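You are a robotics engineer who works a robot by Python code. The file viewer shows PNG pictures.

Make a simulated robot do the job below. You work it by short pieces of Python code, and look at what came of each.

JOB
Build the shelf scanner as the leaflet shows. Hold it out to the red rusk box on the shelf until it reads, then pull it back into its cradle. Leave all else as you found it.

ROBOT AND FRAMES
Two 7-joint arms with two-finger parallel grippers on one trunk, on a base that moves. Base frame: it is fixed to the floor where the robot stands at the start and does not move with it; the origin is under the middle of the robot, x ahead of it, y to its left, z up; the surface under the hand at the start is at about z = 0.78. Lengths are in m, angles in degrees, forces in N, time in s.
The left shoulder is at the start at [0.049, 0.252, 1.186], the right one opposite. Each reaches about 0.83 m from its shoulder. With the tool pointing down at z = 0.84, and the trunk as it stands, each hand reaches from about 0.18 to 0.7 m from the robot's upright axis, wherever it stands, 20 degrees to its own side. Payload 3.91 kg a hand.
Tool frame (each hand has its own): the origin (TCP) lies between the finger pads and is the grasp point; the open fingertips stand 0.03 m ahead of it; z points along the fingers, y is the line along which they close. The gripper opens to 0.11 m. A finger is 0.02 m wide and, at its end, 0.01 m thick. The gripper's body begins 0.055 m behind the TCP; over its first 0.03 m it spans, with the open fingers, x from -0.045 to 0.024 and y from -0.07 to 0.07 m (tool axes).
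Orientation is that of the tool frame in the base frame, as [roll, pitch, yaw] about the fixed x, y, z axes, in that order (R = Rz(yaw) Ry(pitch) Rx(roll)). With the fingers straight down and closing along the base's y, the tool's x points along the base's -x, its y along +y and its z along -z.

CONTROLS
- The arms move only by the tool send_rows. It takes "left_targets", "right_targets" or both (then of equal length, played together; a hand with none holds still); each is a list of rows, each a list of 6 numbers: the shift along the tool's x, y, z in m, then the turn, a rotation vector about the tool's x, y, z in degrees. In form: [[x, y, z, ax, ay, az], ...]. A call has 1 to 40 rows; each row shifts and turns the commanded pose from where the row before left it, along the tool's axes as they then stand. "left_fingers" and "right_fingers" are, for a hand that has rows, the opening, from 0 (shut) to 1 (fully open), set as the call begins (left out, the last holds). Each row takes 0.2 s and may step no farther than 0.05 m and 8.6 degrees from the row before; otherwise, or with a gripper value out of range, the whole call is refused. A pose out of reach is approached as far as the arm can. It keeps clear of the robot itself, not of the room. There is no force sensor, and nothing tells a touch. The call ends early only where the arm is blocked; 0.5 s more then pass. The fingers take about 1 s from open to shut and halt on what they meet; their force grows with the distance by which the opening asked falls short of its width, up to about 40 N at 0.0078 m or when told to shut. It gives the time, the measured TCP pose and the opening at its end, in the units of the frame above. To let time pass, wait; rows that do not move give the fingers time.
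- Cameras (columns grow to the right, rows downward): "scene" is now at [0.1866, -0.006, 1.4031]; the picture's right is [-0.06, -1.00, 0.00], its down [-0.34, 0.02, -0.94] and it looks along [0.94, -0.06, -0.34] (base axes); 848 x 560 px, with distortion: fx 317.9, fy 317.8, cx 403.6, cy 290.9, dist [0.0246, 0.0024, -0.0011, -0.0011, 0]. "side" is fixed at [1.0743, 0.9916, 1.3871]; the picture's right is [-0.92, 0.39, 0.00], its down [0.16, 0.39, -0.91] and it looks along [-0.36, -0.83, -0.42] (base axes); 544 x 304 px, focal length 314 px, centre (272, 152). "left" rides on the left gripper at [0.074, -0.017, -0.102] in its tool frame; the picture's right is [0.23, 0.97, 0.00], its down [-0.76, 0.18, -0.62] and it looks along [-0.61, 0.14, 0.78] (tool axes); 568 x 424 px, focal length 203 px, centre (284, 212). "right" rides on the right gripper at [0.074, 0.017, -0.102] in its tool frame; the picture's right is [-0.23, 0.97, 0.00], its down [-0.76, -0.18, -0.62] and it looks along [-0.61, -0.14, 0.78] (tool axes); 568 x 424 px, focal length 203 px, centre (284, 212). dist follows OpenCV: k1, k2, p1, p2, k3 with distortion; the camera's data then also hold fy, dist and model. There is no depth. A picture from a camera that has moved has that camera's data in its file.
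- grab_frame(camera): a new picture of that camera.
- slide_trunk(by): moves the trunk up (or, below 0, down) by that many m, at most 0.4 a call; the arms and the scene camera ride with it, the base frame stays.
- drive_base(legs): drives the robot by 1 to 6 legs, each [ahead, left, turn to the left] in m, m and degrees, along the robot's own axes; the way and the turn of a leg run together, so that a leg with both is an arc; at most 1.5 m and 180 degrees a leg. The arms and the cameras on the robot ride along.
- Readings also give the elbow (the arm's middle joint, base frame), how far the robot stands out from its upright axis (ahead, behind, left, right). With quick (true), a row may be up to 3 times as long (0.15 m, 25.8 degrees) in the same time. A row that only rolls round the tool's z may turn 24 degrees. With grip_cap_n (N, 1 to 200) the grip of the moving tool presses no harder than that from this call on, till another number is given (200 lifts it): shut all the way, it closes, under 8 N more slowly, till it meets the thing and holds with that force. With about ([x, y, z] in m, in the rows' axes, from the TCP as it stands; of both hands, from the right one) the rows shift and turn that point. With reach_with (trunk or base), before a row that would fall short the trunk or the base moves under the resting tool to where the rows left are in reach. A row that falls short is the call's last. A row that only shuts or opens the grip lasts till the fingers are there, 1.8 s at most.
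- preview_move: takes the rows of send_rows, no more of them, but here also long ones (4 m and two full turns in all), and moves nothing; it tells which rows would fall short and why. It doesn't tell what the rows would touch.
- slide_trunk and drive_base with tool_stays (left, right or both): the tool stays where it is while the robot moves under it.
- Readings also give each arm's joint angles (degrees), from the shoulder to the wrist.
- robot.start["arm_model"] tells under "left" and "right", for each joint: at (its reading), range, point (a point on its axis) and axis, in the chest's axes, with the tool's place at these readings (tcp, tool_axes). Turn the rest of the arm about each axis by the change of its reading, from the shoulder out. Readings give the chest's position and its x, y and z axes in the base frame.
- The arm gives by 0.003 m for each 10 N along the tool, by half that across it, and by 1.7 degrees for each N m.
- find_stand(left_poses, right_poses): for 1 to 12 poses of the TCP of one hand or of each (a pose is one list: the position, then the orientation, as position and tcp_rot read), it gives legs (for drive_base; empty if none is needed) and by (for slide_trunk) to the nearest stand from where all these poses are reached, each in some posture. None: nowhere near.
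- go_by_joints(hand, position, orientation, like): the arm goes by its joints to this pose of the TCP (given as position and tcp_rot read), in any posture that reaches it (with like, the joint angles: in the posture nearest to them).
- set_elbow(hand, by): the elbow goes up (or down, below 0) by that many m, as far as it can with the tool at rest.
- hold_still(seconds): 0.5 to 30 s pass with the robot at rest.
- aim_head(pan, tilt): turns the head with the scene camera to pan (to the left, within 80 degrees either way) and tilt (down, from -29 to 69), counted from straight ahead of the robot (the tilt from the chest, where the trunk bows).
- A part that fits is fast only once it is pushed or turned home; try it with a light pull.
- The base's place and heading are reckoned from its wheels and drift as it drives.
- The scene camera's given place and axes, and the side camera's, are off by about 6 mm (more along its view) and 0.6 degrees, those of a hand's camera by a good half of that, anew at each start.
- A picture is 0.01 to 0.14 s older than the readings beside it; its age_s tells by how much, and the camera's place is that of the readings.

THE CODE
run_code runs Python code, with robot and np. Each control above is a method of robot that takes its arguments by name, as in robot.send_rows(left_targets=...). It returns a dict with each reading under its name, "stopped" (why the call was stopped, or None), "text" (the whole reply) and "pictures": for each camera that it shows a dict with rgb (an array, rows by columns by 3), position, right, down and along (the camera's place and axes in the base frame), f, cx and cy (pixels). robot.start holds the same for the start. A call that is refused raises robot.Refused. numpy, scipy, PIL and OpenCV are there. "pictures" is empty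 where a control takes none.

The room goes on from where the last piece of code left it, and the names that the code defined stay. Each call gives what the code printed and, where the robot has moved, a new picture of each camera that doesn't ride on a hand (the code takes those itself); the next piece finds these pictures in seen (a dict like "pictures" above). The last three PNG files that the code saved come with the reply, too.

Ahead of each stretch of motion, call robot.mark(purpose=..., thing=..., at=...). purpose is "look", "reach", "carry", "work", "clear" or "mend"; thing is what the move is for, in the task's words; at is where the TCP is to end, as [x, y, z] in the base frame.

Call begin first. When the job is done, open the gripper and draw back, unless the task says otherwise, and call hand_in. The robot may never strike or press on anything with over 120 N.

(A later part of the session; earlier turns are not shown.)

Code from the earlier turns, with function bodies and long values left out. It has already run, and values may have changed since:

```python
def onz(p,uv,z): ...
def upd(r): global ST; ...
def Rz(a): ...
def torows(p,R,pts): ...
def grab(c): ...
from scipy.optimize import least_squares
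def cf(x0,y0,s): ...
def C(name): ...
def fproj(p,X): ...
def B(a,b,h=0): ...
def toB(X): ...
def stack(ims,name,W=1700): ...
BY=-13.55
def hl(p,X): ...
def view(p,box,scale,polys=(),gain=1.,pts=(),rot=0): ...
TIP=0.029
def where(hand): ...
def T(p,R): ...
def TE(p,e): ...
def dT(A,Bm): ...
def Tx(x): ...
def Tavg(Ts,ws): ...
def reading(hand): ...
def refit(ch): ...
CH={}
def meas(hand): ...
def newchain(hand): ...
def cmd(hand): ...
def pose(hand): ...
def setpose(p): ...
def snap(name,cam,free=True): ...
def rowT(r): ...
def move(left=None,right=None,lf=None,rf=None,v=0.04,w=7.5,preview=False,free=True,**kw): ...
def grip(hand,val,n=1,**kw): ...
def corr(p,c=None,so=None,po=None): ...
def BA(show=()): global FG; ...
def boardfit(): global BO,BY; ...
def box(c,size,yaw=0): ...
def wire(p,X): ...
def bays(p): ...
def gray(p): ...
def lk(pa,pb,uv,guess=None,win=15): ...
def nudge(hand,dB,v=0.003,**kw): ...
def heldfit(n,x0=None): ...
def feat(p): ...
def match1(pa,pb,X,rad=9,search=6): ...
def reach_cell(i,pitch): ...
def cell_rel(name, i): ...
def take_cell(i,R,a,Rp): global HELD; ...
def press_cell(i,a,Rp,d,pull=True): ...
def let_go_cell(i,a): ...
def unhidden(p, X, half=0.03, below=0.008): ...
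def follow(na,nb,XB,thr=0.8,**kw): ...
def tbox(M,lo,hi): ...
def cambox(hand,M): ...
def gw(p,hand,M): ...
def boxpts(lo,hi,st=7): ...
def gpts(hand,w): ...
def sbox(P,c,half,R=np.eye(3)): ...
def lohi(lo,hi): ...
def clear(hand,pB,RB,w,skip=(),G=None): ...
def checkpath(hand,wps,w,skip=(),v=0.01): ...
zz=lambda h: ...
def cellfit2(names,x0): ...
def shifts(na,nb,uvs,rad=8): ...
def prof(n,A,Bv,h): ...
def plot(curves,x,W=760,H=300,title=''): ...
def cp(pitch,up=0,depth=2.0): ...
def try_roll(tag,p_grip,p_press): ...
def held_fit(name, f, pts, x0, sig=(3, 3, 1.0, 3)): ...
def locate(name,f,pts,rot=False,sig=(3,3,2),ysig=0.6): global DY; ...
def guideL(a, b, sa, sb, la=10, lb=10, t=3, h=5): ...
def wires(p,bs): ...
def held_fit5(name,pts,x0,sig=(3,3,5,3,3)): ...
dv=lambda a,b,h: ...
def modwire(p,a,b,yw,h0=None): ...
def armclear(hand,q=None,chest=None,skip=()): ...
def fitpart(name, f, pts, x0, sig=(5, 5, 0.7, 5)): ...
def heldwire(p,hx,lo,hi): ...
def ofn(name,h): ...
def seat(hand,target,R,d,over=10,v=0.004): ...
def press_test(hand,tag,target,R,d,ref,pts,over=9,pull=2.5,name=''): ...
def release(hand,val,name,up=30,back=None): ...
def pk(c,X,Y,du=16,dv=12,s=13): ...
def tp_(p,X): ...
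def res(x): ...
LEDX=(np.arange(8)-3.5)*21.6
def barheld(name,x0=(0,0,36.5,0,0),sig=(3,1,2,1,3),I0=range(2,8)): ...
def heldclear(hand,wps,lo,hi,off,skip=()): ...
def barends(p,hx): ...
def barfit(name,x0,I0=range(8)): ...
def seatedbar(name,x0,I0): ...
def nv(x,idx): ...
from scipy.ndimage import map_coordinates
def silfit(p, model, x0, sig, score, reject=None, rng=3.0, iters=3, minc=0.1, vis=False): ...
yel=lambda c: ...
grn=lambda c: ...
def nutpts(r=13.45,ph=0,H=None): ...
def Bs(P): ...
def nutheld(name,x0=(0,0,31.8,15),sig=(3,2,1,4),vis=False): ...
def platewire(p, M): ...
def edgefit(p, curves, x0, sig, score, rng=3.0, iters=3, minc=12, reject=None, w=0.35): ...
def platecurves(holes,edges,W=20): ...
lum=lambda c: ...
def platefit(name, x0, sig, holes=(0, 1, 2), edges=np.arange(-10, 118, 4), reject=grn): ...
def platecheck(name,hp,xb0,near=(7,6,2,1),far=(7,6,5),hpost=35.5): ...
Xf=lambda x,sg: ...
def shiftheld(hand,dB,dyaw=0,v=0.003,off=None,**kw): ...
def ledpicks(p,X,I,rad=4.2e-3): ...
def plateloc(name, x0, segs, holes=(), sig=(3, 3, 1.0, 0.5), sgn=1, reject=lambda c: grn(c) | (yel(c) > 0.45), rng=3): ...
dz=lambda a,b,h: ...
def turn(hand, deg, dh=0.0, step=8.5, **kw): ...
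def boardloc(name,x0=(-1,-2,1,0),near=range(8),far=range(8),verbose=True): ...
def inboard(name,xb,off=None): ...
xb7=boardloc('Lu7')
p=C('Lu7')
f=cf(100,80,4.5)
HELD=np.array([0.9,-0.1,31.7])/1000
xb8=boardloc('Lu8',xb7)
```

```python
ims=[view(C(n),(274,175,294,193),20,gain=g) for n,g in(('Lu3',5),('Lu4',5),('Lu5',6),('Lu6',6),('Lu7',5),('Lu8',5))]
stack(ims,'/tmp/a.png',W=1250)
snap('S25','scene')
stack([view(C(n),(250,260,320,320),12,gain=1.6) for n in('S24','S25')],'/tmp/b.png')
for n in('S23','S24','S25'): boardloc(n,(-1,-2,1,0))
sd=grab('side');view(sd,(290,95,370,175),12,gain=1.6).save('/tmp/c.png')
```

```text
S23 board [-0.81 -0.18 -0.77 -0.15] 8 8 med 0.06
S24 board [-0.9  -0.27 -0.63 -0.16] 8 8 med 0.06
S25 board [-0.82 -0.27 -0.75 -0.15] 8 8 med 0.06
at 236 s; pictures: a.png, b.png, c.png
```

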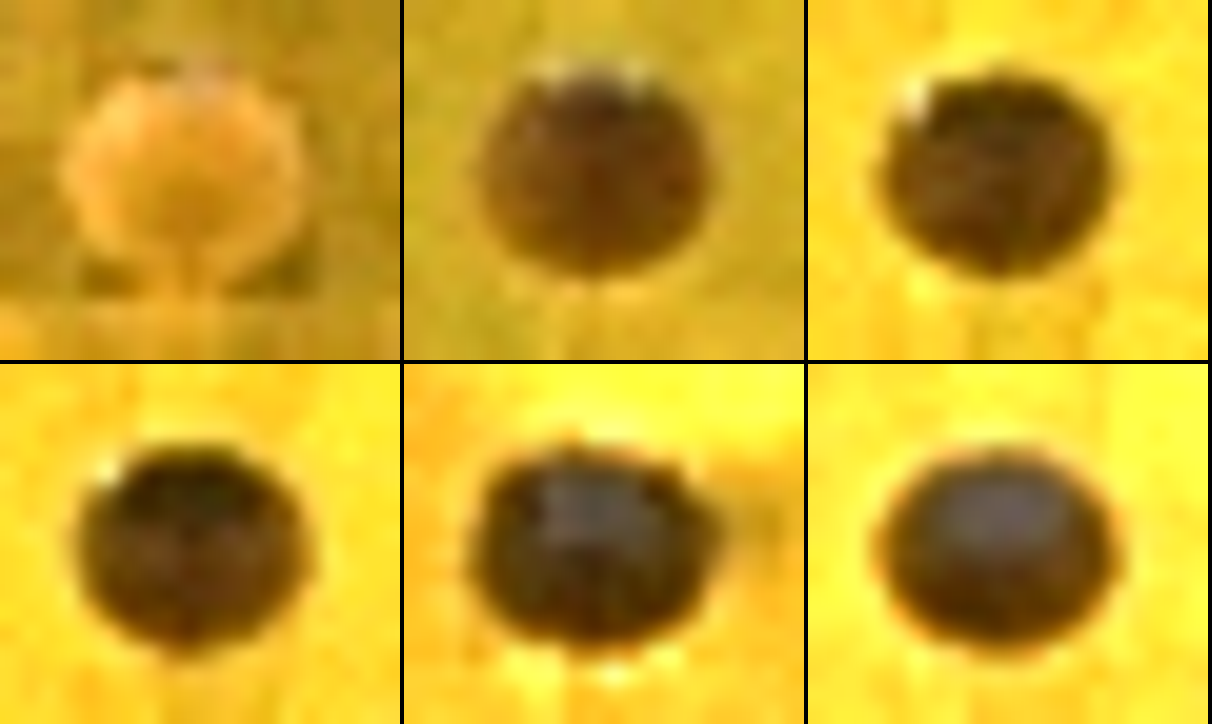

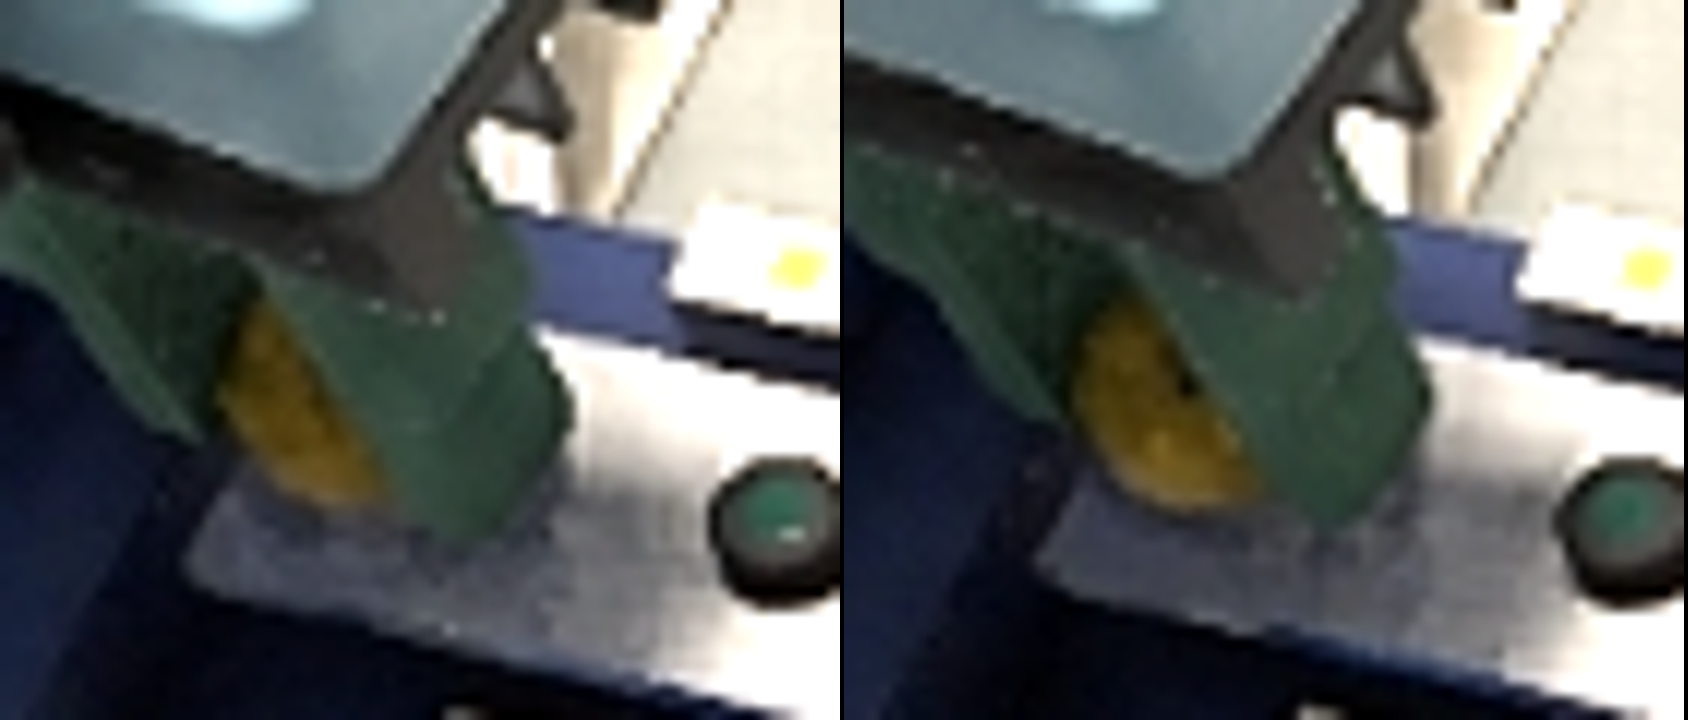

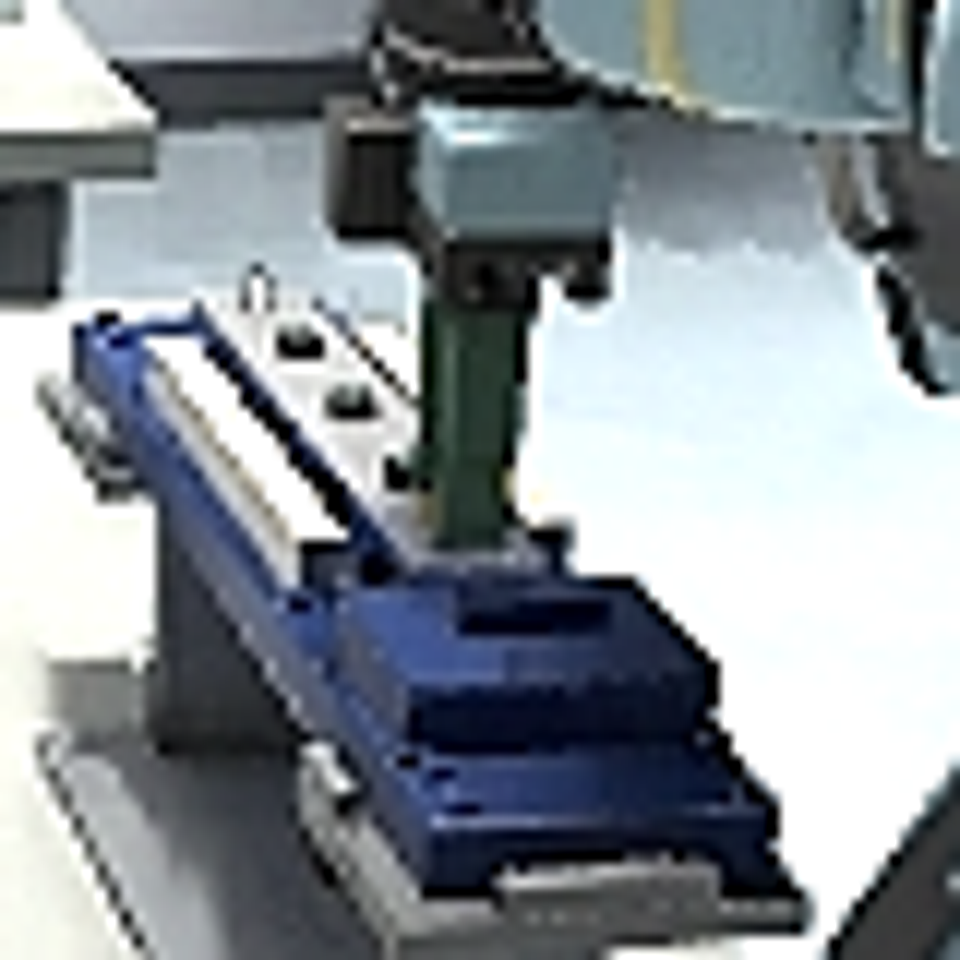

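```python
turn('left',-53,3.0,step=17.7,quick=True)
grip('left',0.31)
def roll(hand,deg,**kw):
    n=int(np.ceil(abs(deg)/23.9));rows=[[0,0,0,0,0,-deg/n]]*n
    r=upd(robot.send_rows(**{hand+'_targets':rows},**kw));ch=CH[hand]
    for row in rows: ch['D']=ch['D']@rowT(row)
    if r['stopped']: print('STOPPED',r['stopped'],r['text'][:500]);newchain(hand)
    print('t=%.1f'%r['clock'],hand,'tip',*where(hand),'meas-cmd',np.round(dT(cmd(hand),meas(hand)),1),'w=%.1f'%(r[hand+'_grip_width']*1000),'q',np.round(r[hand+'_joint angles']).astype(int).tolist())
snap('Lu9','left',False)
turn('left',330,-0.5,step=23.6,quick=True)
snap('Lu10','left',False);snap('S26','scene')
stack([view(C(n),(245,145,325,215),10,gain=1.8) for n in('Lu9','Lu10')],'/tmp/a.png')
stack([view(C(n),(250,260,320,320),12,gain=1.6) for n in('S23','S26')],'/tmp/b.png')
```

```text
t=237.2 left tip [ -0.6 107.4  30.4] [  0.  -0. -61.] meas-cmd [-0.1 -0.3  1.9 -0.1 -0.1  0.1] w=26.0 q [103, 60, -81, 136, -92, 94, -165]
t=237.7 left grip w=33.7 meas-cmd [-0.4 -0.7  0.  -0.1 -0.1  0.1] None
t=240.9 left tip [ -1.  107.3  29.9] [  0.  -0. -91.] meas-cmd [ 1.1  0.2  1.7 -0.2 -0.3  0.1] w=33.7 q [102, 60, -80, 136, -92, 95, 165]
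at 241 s; pictures: scene, side, a.png, b.png
```

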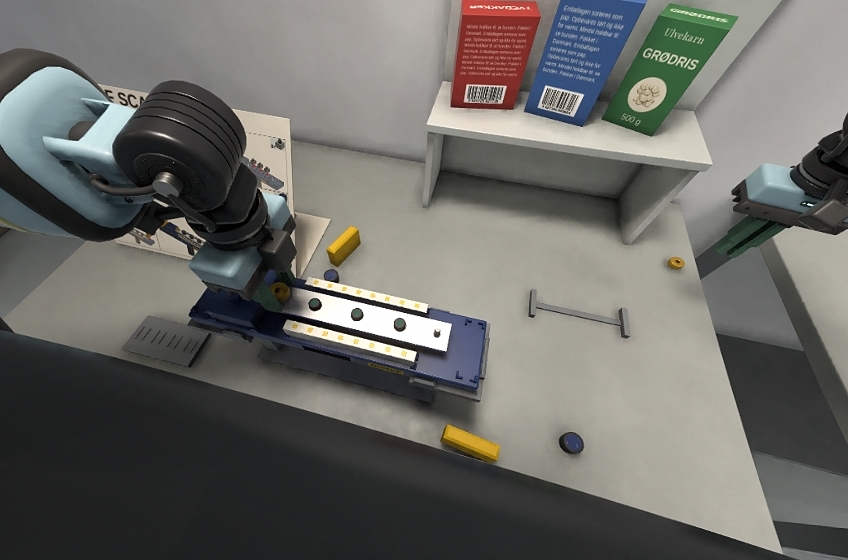

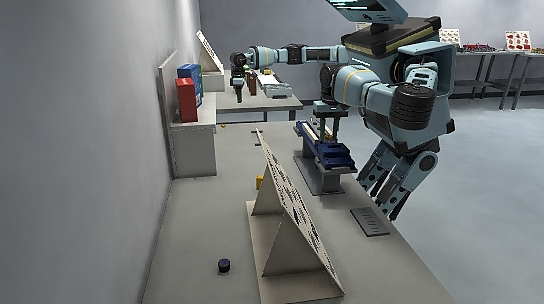

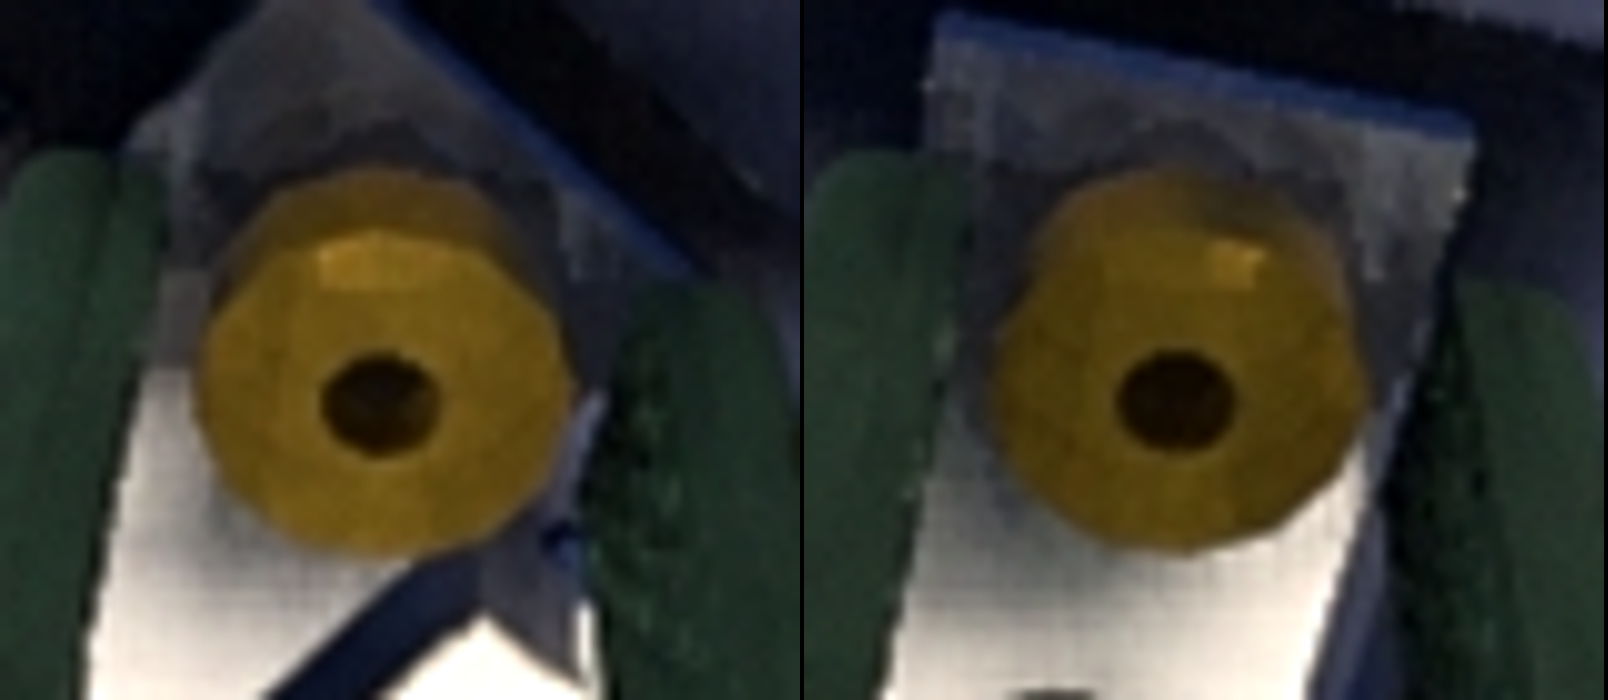

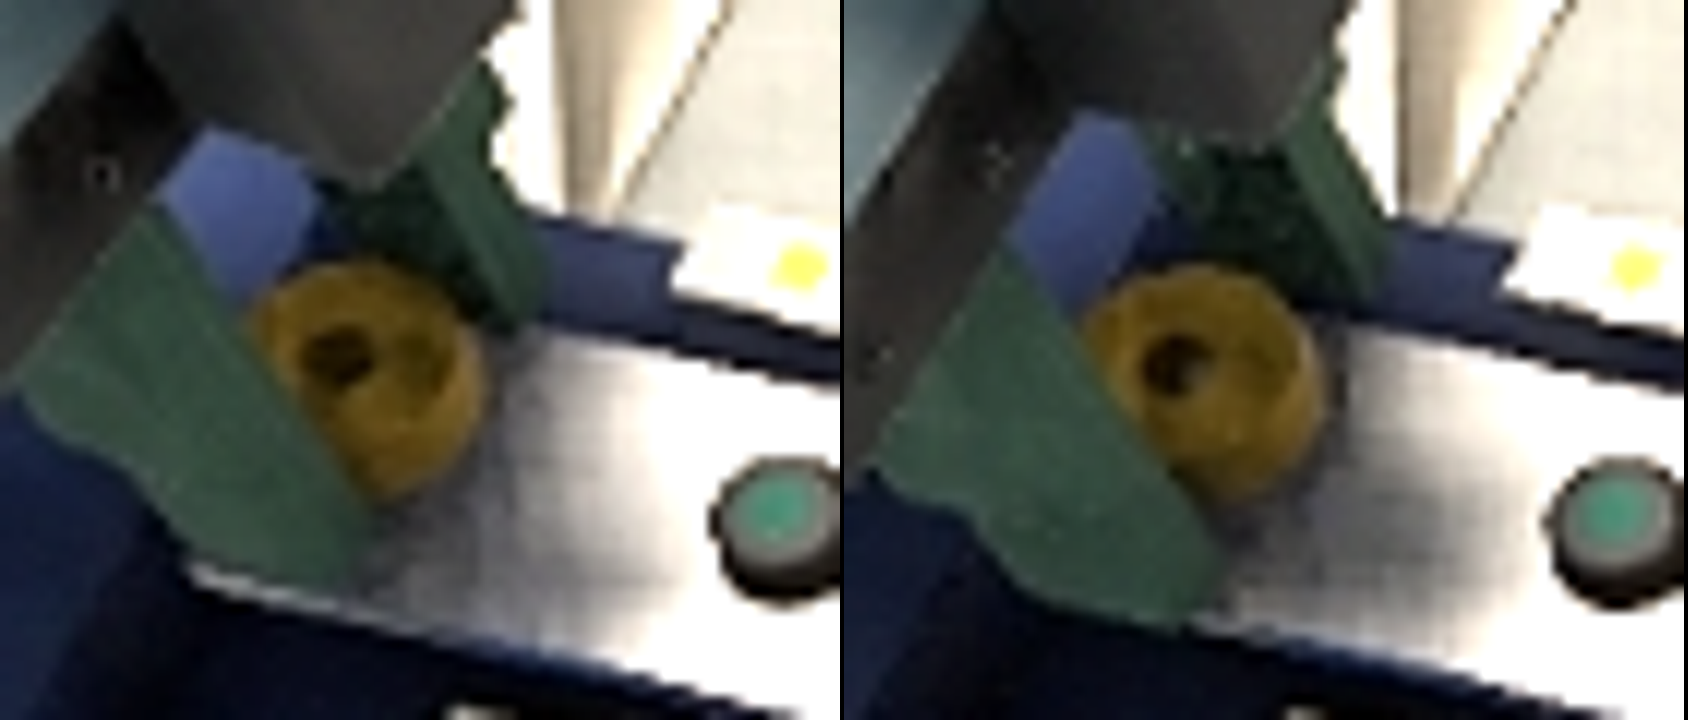

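```python
def scenenut(name,b0,uv0,ref='S22'):
    p=C(name);xb=boardloc(name,(-1,-1,0,0),verbose=False);u,v=uv0
    c=p['rgb'][int(v)-5:int(v)+6,int(u)-5:int(u)+6].astype(float);w=np.clip(np.percentile(c[...,0],60)*0.8-c[...,0],0,None)*(c[...,0]>=c[...,1]*0.95)
    yy,xx=np.mgrid[int(v)-5:int(v)+6,int(u)-5:int(u)+6]+.5;w*=np.hypot(xx-u,yy-v)<4;uv=np.array([(w*xx).sum(),(w*yy).sum()])/w.sum()
    s=least_squares(lambda h:fproj(p,Bs([xb[:3]+Rz(xb[3])@[0,b0,h[0]]]))[0]-uv,[35]);print(name,np.round(uv,2),'top h',np.round(s.x,1),np.round(s.fun,2))
scenenut('S23',110.5,(278,289.8));scenenut('S26',110.5,(277.8,290.5))
p=C('S22');xb=boardloc('S22');uv=np.array(cf(180,250,5)(506,215));s=least_squares(lambda h:fproj(p,Bs([xb[:3]+Rz(xb[3])@[0,110.5,h[0]]]))[0]-uv,[35]);print('post top',s.x,s.fun)
nudge('left',(-0.4,0,2.3),0.003,free=False)
grip('left',0.0);snap('Lu11','left',False)
turn('left',-187,-3.0,step=21,quick=True)
snap('Lu12','left',False);snap('S27','scene')
stack([view(C(n),(255,155,315,210),9,gain=1.8) for n in('Lu8','Lu11','Lu12')],'/tmp/a.png')
stack([view(C(n),(250,260,320,320),12,gain=1.6) for n in('S26','S27')],'/tmp/b.png')
```

```text
S23 [278.29 290.12] top h [40.9] [ 0.38 -0.24]
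S26 [277.43 290.38] top h [40.8] [ 0.44 -0.28]
S22 board [-0.91 -0.77 -0.74 -0.19] 8 8 med 0.06
post top [33.5568] [-0.2629  0.163 ]
t=241.4 left tip [ -1.4 107.3  32.2] [  0.  -0. -91.] meas-cmd [ 0.7  0.4  1.7 -0.1 -0.2 -0.3] w=33.7 q [102, 60, -79, 136, -92, 95, 165]
t=242.0 left grip w=24.9 meas-cmd [ 0.6  0.1  1.7 -0.  -0.2  0.2] None
t=244.4 left tip [ -1.5 109.1  29.2] [ 0. -0. 82.] meas-cmd [ 1.6  0.3  3.5  0.1 -0.2 -0. ] w=23.8 q [104, 60, -81, 136, -92, 94, -22]
at 244 s; pictures: scene, side, a.png, b.png
```

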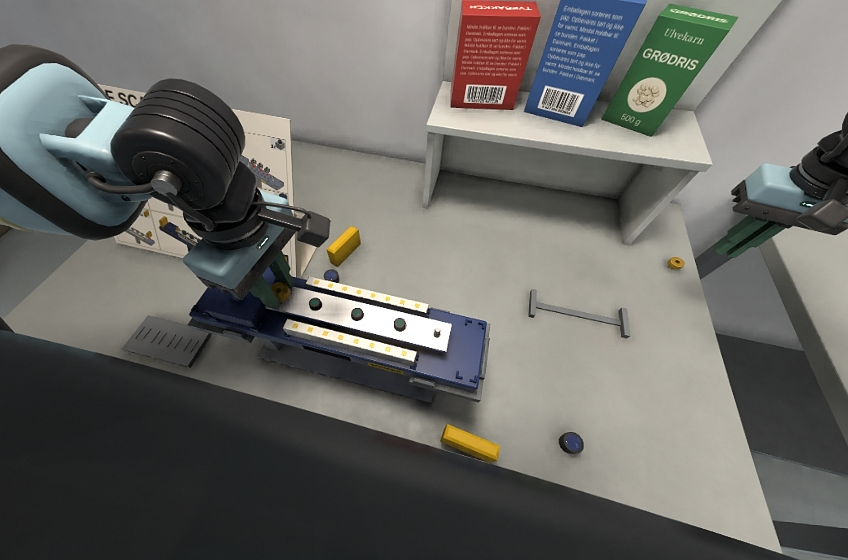

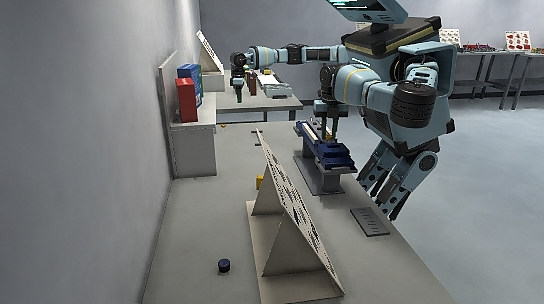

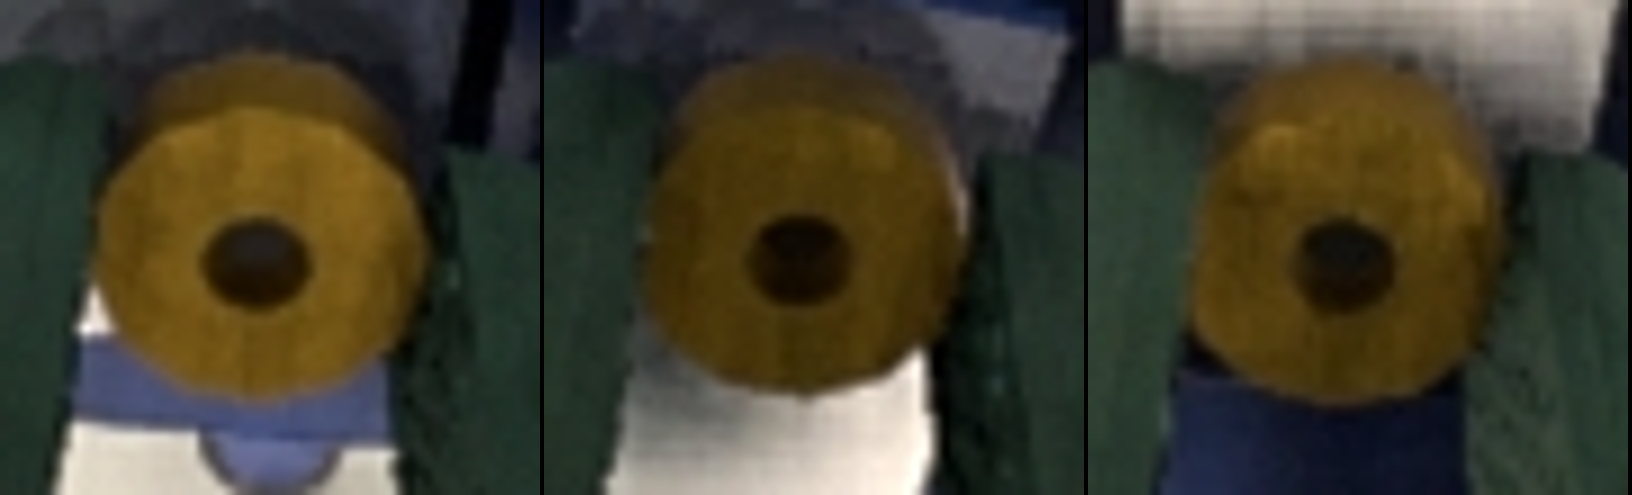

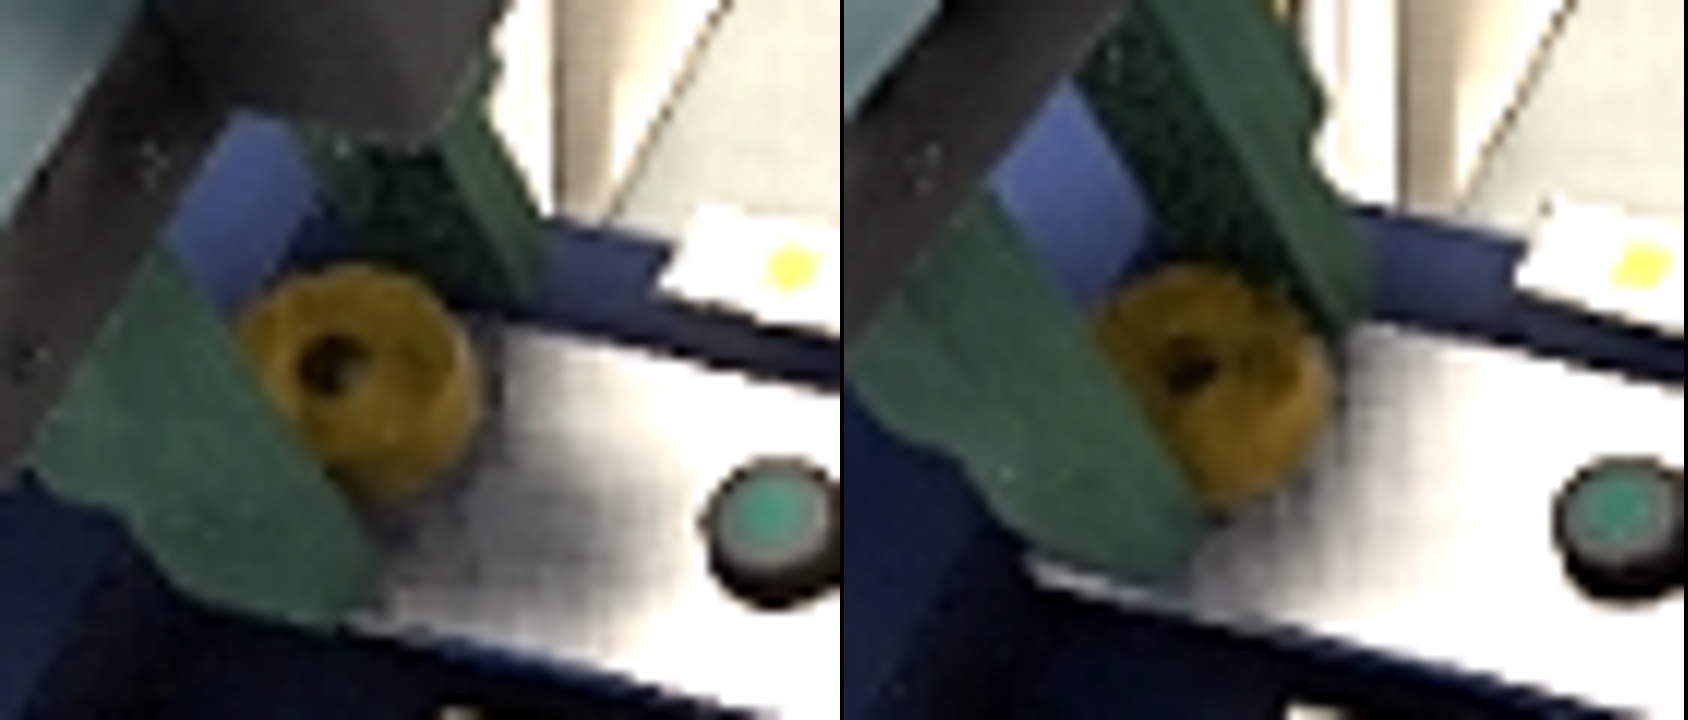

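```python
ims=[view(C(n),(274,175,294,195),20,gain=g) for n,g in(('Lu7',4),('Lu8',4),('Lu9',4),('Lu10',5),('Lu11',5),('Lu12',5))]
stack(ims,'/tmp/a.png',W=1250)
for n in('S23','S24','S25','S26','S27'):
    p=C(n);xb=boardloc(n,(-1,-1,0,0),verbose=False)
    an=np.radians(np.arange(0,360,10));ring=np.array([[13.3*np.cos(a),13.3*np.sin(a),h] for h in(0,10.5) for a in an])
    x=silfit(p,lambda x:Bs((ring+[x[0],x[1],x[2]])@Rz(xb[3]).T+xb[:3]),(0,110.5,28),(0.05,0.05,5),yel,grn,rng=2.5)
stack([view(C(n),(262,275,302,310),20,gain=1.8) for n in('S23','S26','S27')],'/tmp/b.png')
```

```text
sil [ -0.   110.5   31.41] 17 rms 0.13
sil [ -0.  110.5  29.9] 10 rms 0.18
sil [ -0.   110.5   29.75] 11 rms 0.11
sil [ -0.   110.5   30.53] 19 rms 0.15
sil [ -0.01 110.51  29.83] 17 rms 0.17
at 244 s; pictures: a.png, b.png
```

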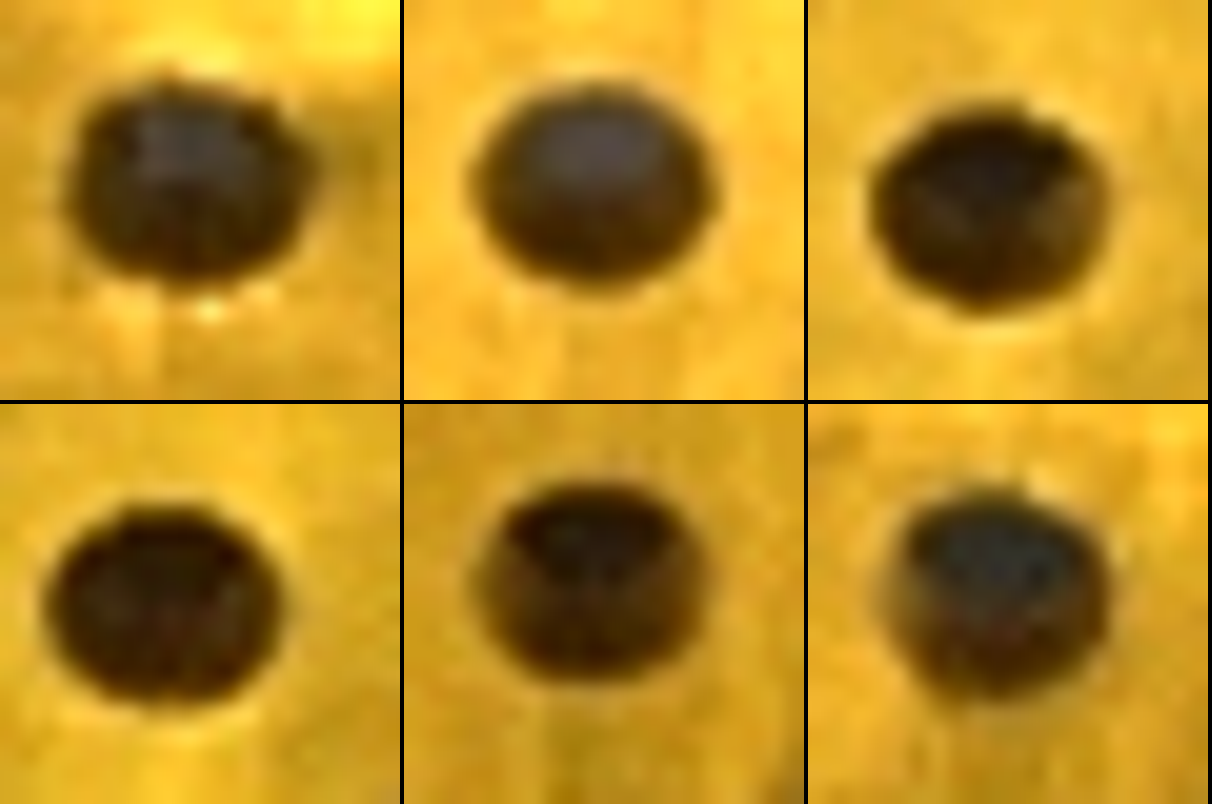

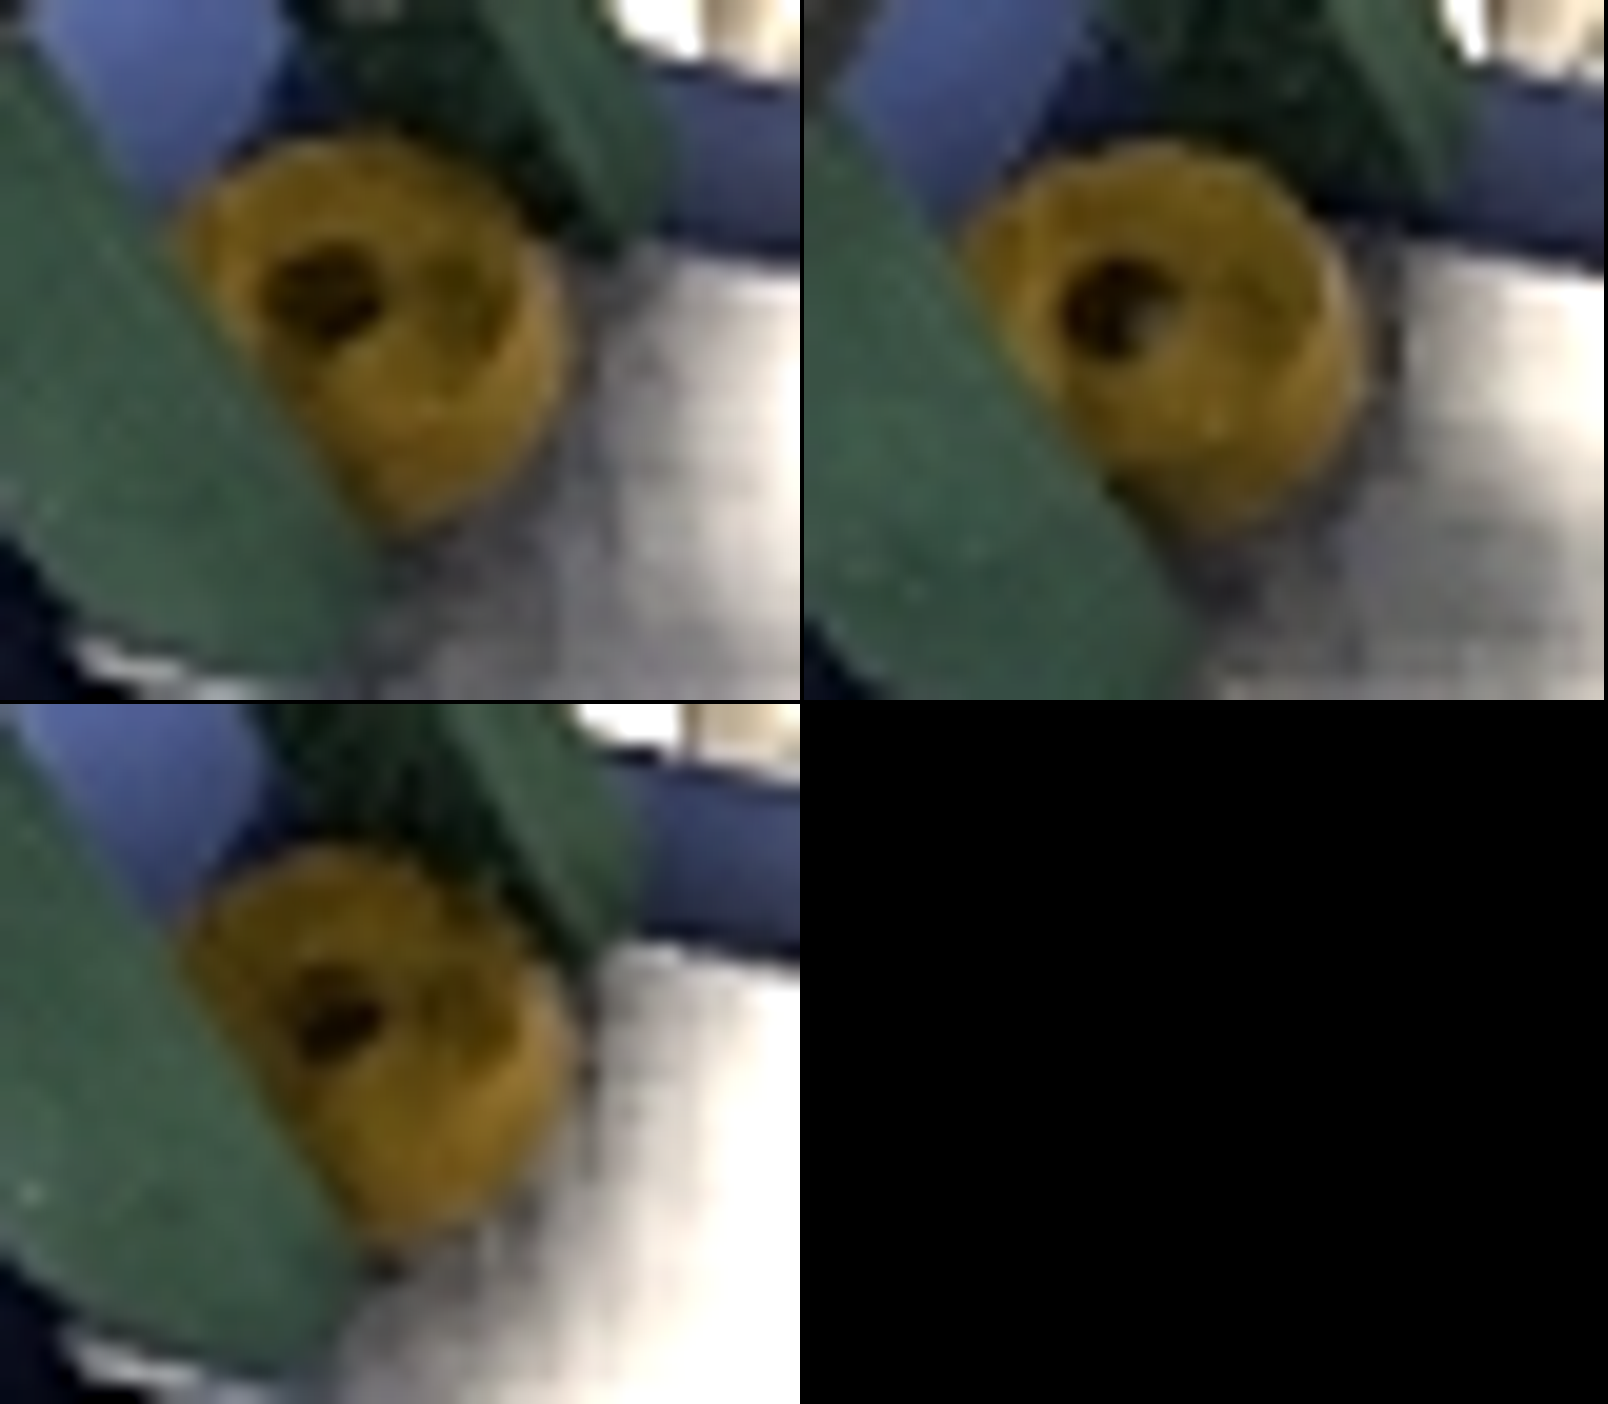

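```python
def holecentre(name,uv0=(283.7,184)):
    p=C(name);c=p['rgb'][...,0].astype(float);uv=np.array(uv0,float)
    for it in range(4):
        an=np.linspace(0,2*np.pi,24,endpoint=False);rr=np.linspace(2,9,29);E=[]
        for a in an:
            P=uv+rr[:,None]*[np.cos(a),np.sin(a)];pr=map_coordinates(c,[P[:,1]-.5,P[:,0]-.5],order=1);lo,hi=pr[:6].mean(),pr[-6:].mean()
            r=rr[0]+np.trapezoid(1-np.clip((pr-lo)/(hi-lo+1e-6),0,1),rr);E.append(uv+r*np.array([np.cos(a),np.sin(a)]))
        E=np.array(E);uv=uv+2*(E.mean(0)-uv)*0.8
    return uv
import io,contextlib
def quiet(f,*a,**k):
    with contextlib.redirect_stdout(io.StringIO()): return f(*a,**k)
def plate_any(name,x0=(-2,-2,25,0),ends=(1,)):
    p=C(name);segs=[]
    def vis(a,b): X=B(x0[0]+a,x0[1]+b,x0[2]);u,v=fproj(p,X[None])[0];return 10<u<558 and 10<v<240-0.0*u and (X-p['position'])@p['along']>0.03 and unhid2(p,X)
    for b in np.arange(-120,124,4):
        for sg in(1,-1):
            if vis(20*sg,b) and vis(20*sg,b+2): segs.append(((20*sg,b),(20*sg,b+2),(sg,0)))
    for e in ends:
        for a in np.arange(-18,18,4):
            if vis(a,126*e): segs.append(((a,126*e),(a+2,126*e),(0,e)))
    return segs
def unhid2(p,X):
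    tp,tR=p['tcp'];t=(X-tp)@tR*1000;c=(p['position']-tp)@tR*1000
    s=(-55-c[2])/(t[2]-c[2]);q=c+s*(t-c)
    return q[0]>26 or abs(q[1])>62
res_={}
for n in('Lu5','Lu6','Lu7','Lu8','Lu9','Lu10','Lu11','Lu12'):
    p=C(n);tp,tR=p['tcp'];uv=holecentre(n)
    try: xb=boardloc(n,(-1,-2.5,1,-0.2),verbose=False)
    except Exception as e: xb=None
    segs=plate_any(n);yw=np.degrees(np.arctan2(*(-(Rz(-BY)@tR)[1::-1,0])))
    cam=toB(p['position']);holes=[(b0,8.67,*(np.degrees(np.arctan2(cam[1]-b0,cam[0]))+np.array([-75,75]))) for b0 in(60,0) if unhid2(p,B(0,b0,25))]
    xq,O=quiet(plateloc,n,(-2,-2,25.5,0),segs,holes,sig=(3,3,3,0.5))
    s=least_squares(lambda h:fproj(p,Bs([xq[:3]+Rz(xq[3])@[0.6,110.4,h[0]]]))[0]-uv,[15])
    out=[n,round(yw),np.round(uv,2),'plate',np.round(xq,1),len(O),'nut top above plate %.2f'%s.x[0],np.round(s.fun,1)]
    print(*out)
```

```text
Lu5 -98 [283.7  183.73] plate [-2.7  1.5 30.2  0. ] 48 nut top above plate 20.55 [-0.8 -0. ]
Lu6 -98 [283.65 184.25] plate [-2.7  1.6 30.9  0. ] 44 nut top above plate 19.75 [-0.5 -0. ]
Lu7 172 [283.49 184.14] plate [-0.7 -1.3 26.  -0.2] 236 nut top above plate 17.20 [-0.5 -0. ]
Lu8 -8 [283.61 184.28] plate [-3.5 -2.2 25.9 -0.1] 202 nut top above plate 17.46 [0.5 0. ]
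Lu9 -61 [282.97 185.46] plate [-4.  -2.  27.4  0.1] 45 nut top above plate 16.41 [-0.9 -0. ]
Lu10 -91 [282.25 185.16] plate [-1.8 -0.6 26.9  0.1] 45 nut top above plate 16.99 [-0.3 -0. ]
Lu11 -91 [283.58 183.95] plate [-2.2 -0.8 27.  -0.2] 35 nut top above plate 16.96 [-0.3 -0. ]
Lu12 82 [283.59 184.63] plate [-0.9 -0.9 25.4 -0.3] 95 nut top above plate 14.38 [-0.4 -0. ]
at 244 s; pictures: none, as the robot has not moved
```

```python
turn('left',-143,0.8,step=20.5,quick=True)
grip('left',0.31);snap('Lu13','left',False)
turn('left',330,0.0,step=23.6,quick=True)
snap('Lu14','left',False);snap('S28','scene')
def scenebottom(n,b0=110.5,h0=28):
    p=C(n);xb=boardloc(n,(-1,-1,0,0),verbose=False)
    an=np.radians(np.arange(0,360,10));ring=np.array([[13.3*np.cos(a),13.3*np.sin(a),h] for h in(0,10.5) for a in an])
    return silfit(p,lambda x:Bs((ring+[x[0],x[1],x[2]])@Rz(xb[3]).T+xb[:3]),(0,b0,h0),(0.05,0.05,5),yel,grn,rng=2.5)[2]
scenebottom('S28')
stack([view(C(n),(245,140,325,240),10,gain=1.8) for n in('Lu10','Lu14')],'/tmp/a.png')
stack([view(C(n),(250,260,320,320),12,gain=1.6) for n in('S26','S28')],'/tmp/b.png')
print(holecentre('Lu13'),holecentre('Lu14'))
```

```text
t=246.2 left tip [ -1.  107.4  30. ] [  0.  -0. -61.] meas-cmd [ 0.4  0.2  1.7 -0.2 -0.1  0. ] w=23.8 q [104, 60, -81, 136, -92, 94, -166]
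t=246.8 left grip w=34.2 meas-cmd [ 0.7  0.9  1.7  0.1  0.  -0.1] None
t=250.1 left tip [ -1.4 107.3  30. ] [  0.  -0. -91.] meas-cmd [-0.4  0.7  0.8  0.  -0.2 -0. ] w=34.2 q [101, 60, -79, 136, -92, 95, 165]
sil [ -0.01 110.51  29.41] 20 rms 0.21
[283.7658 184.9391] [283.9703 184.6908]
at 250 s; pictures: scene, side, a.png, b.png
```

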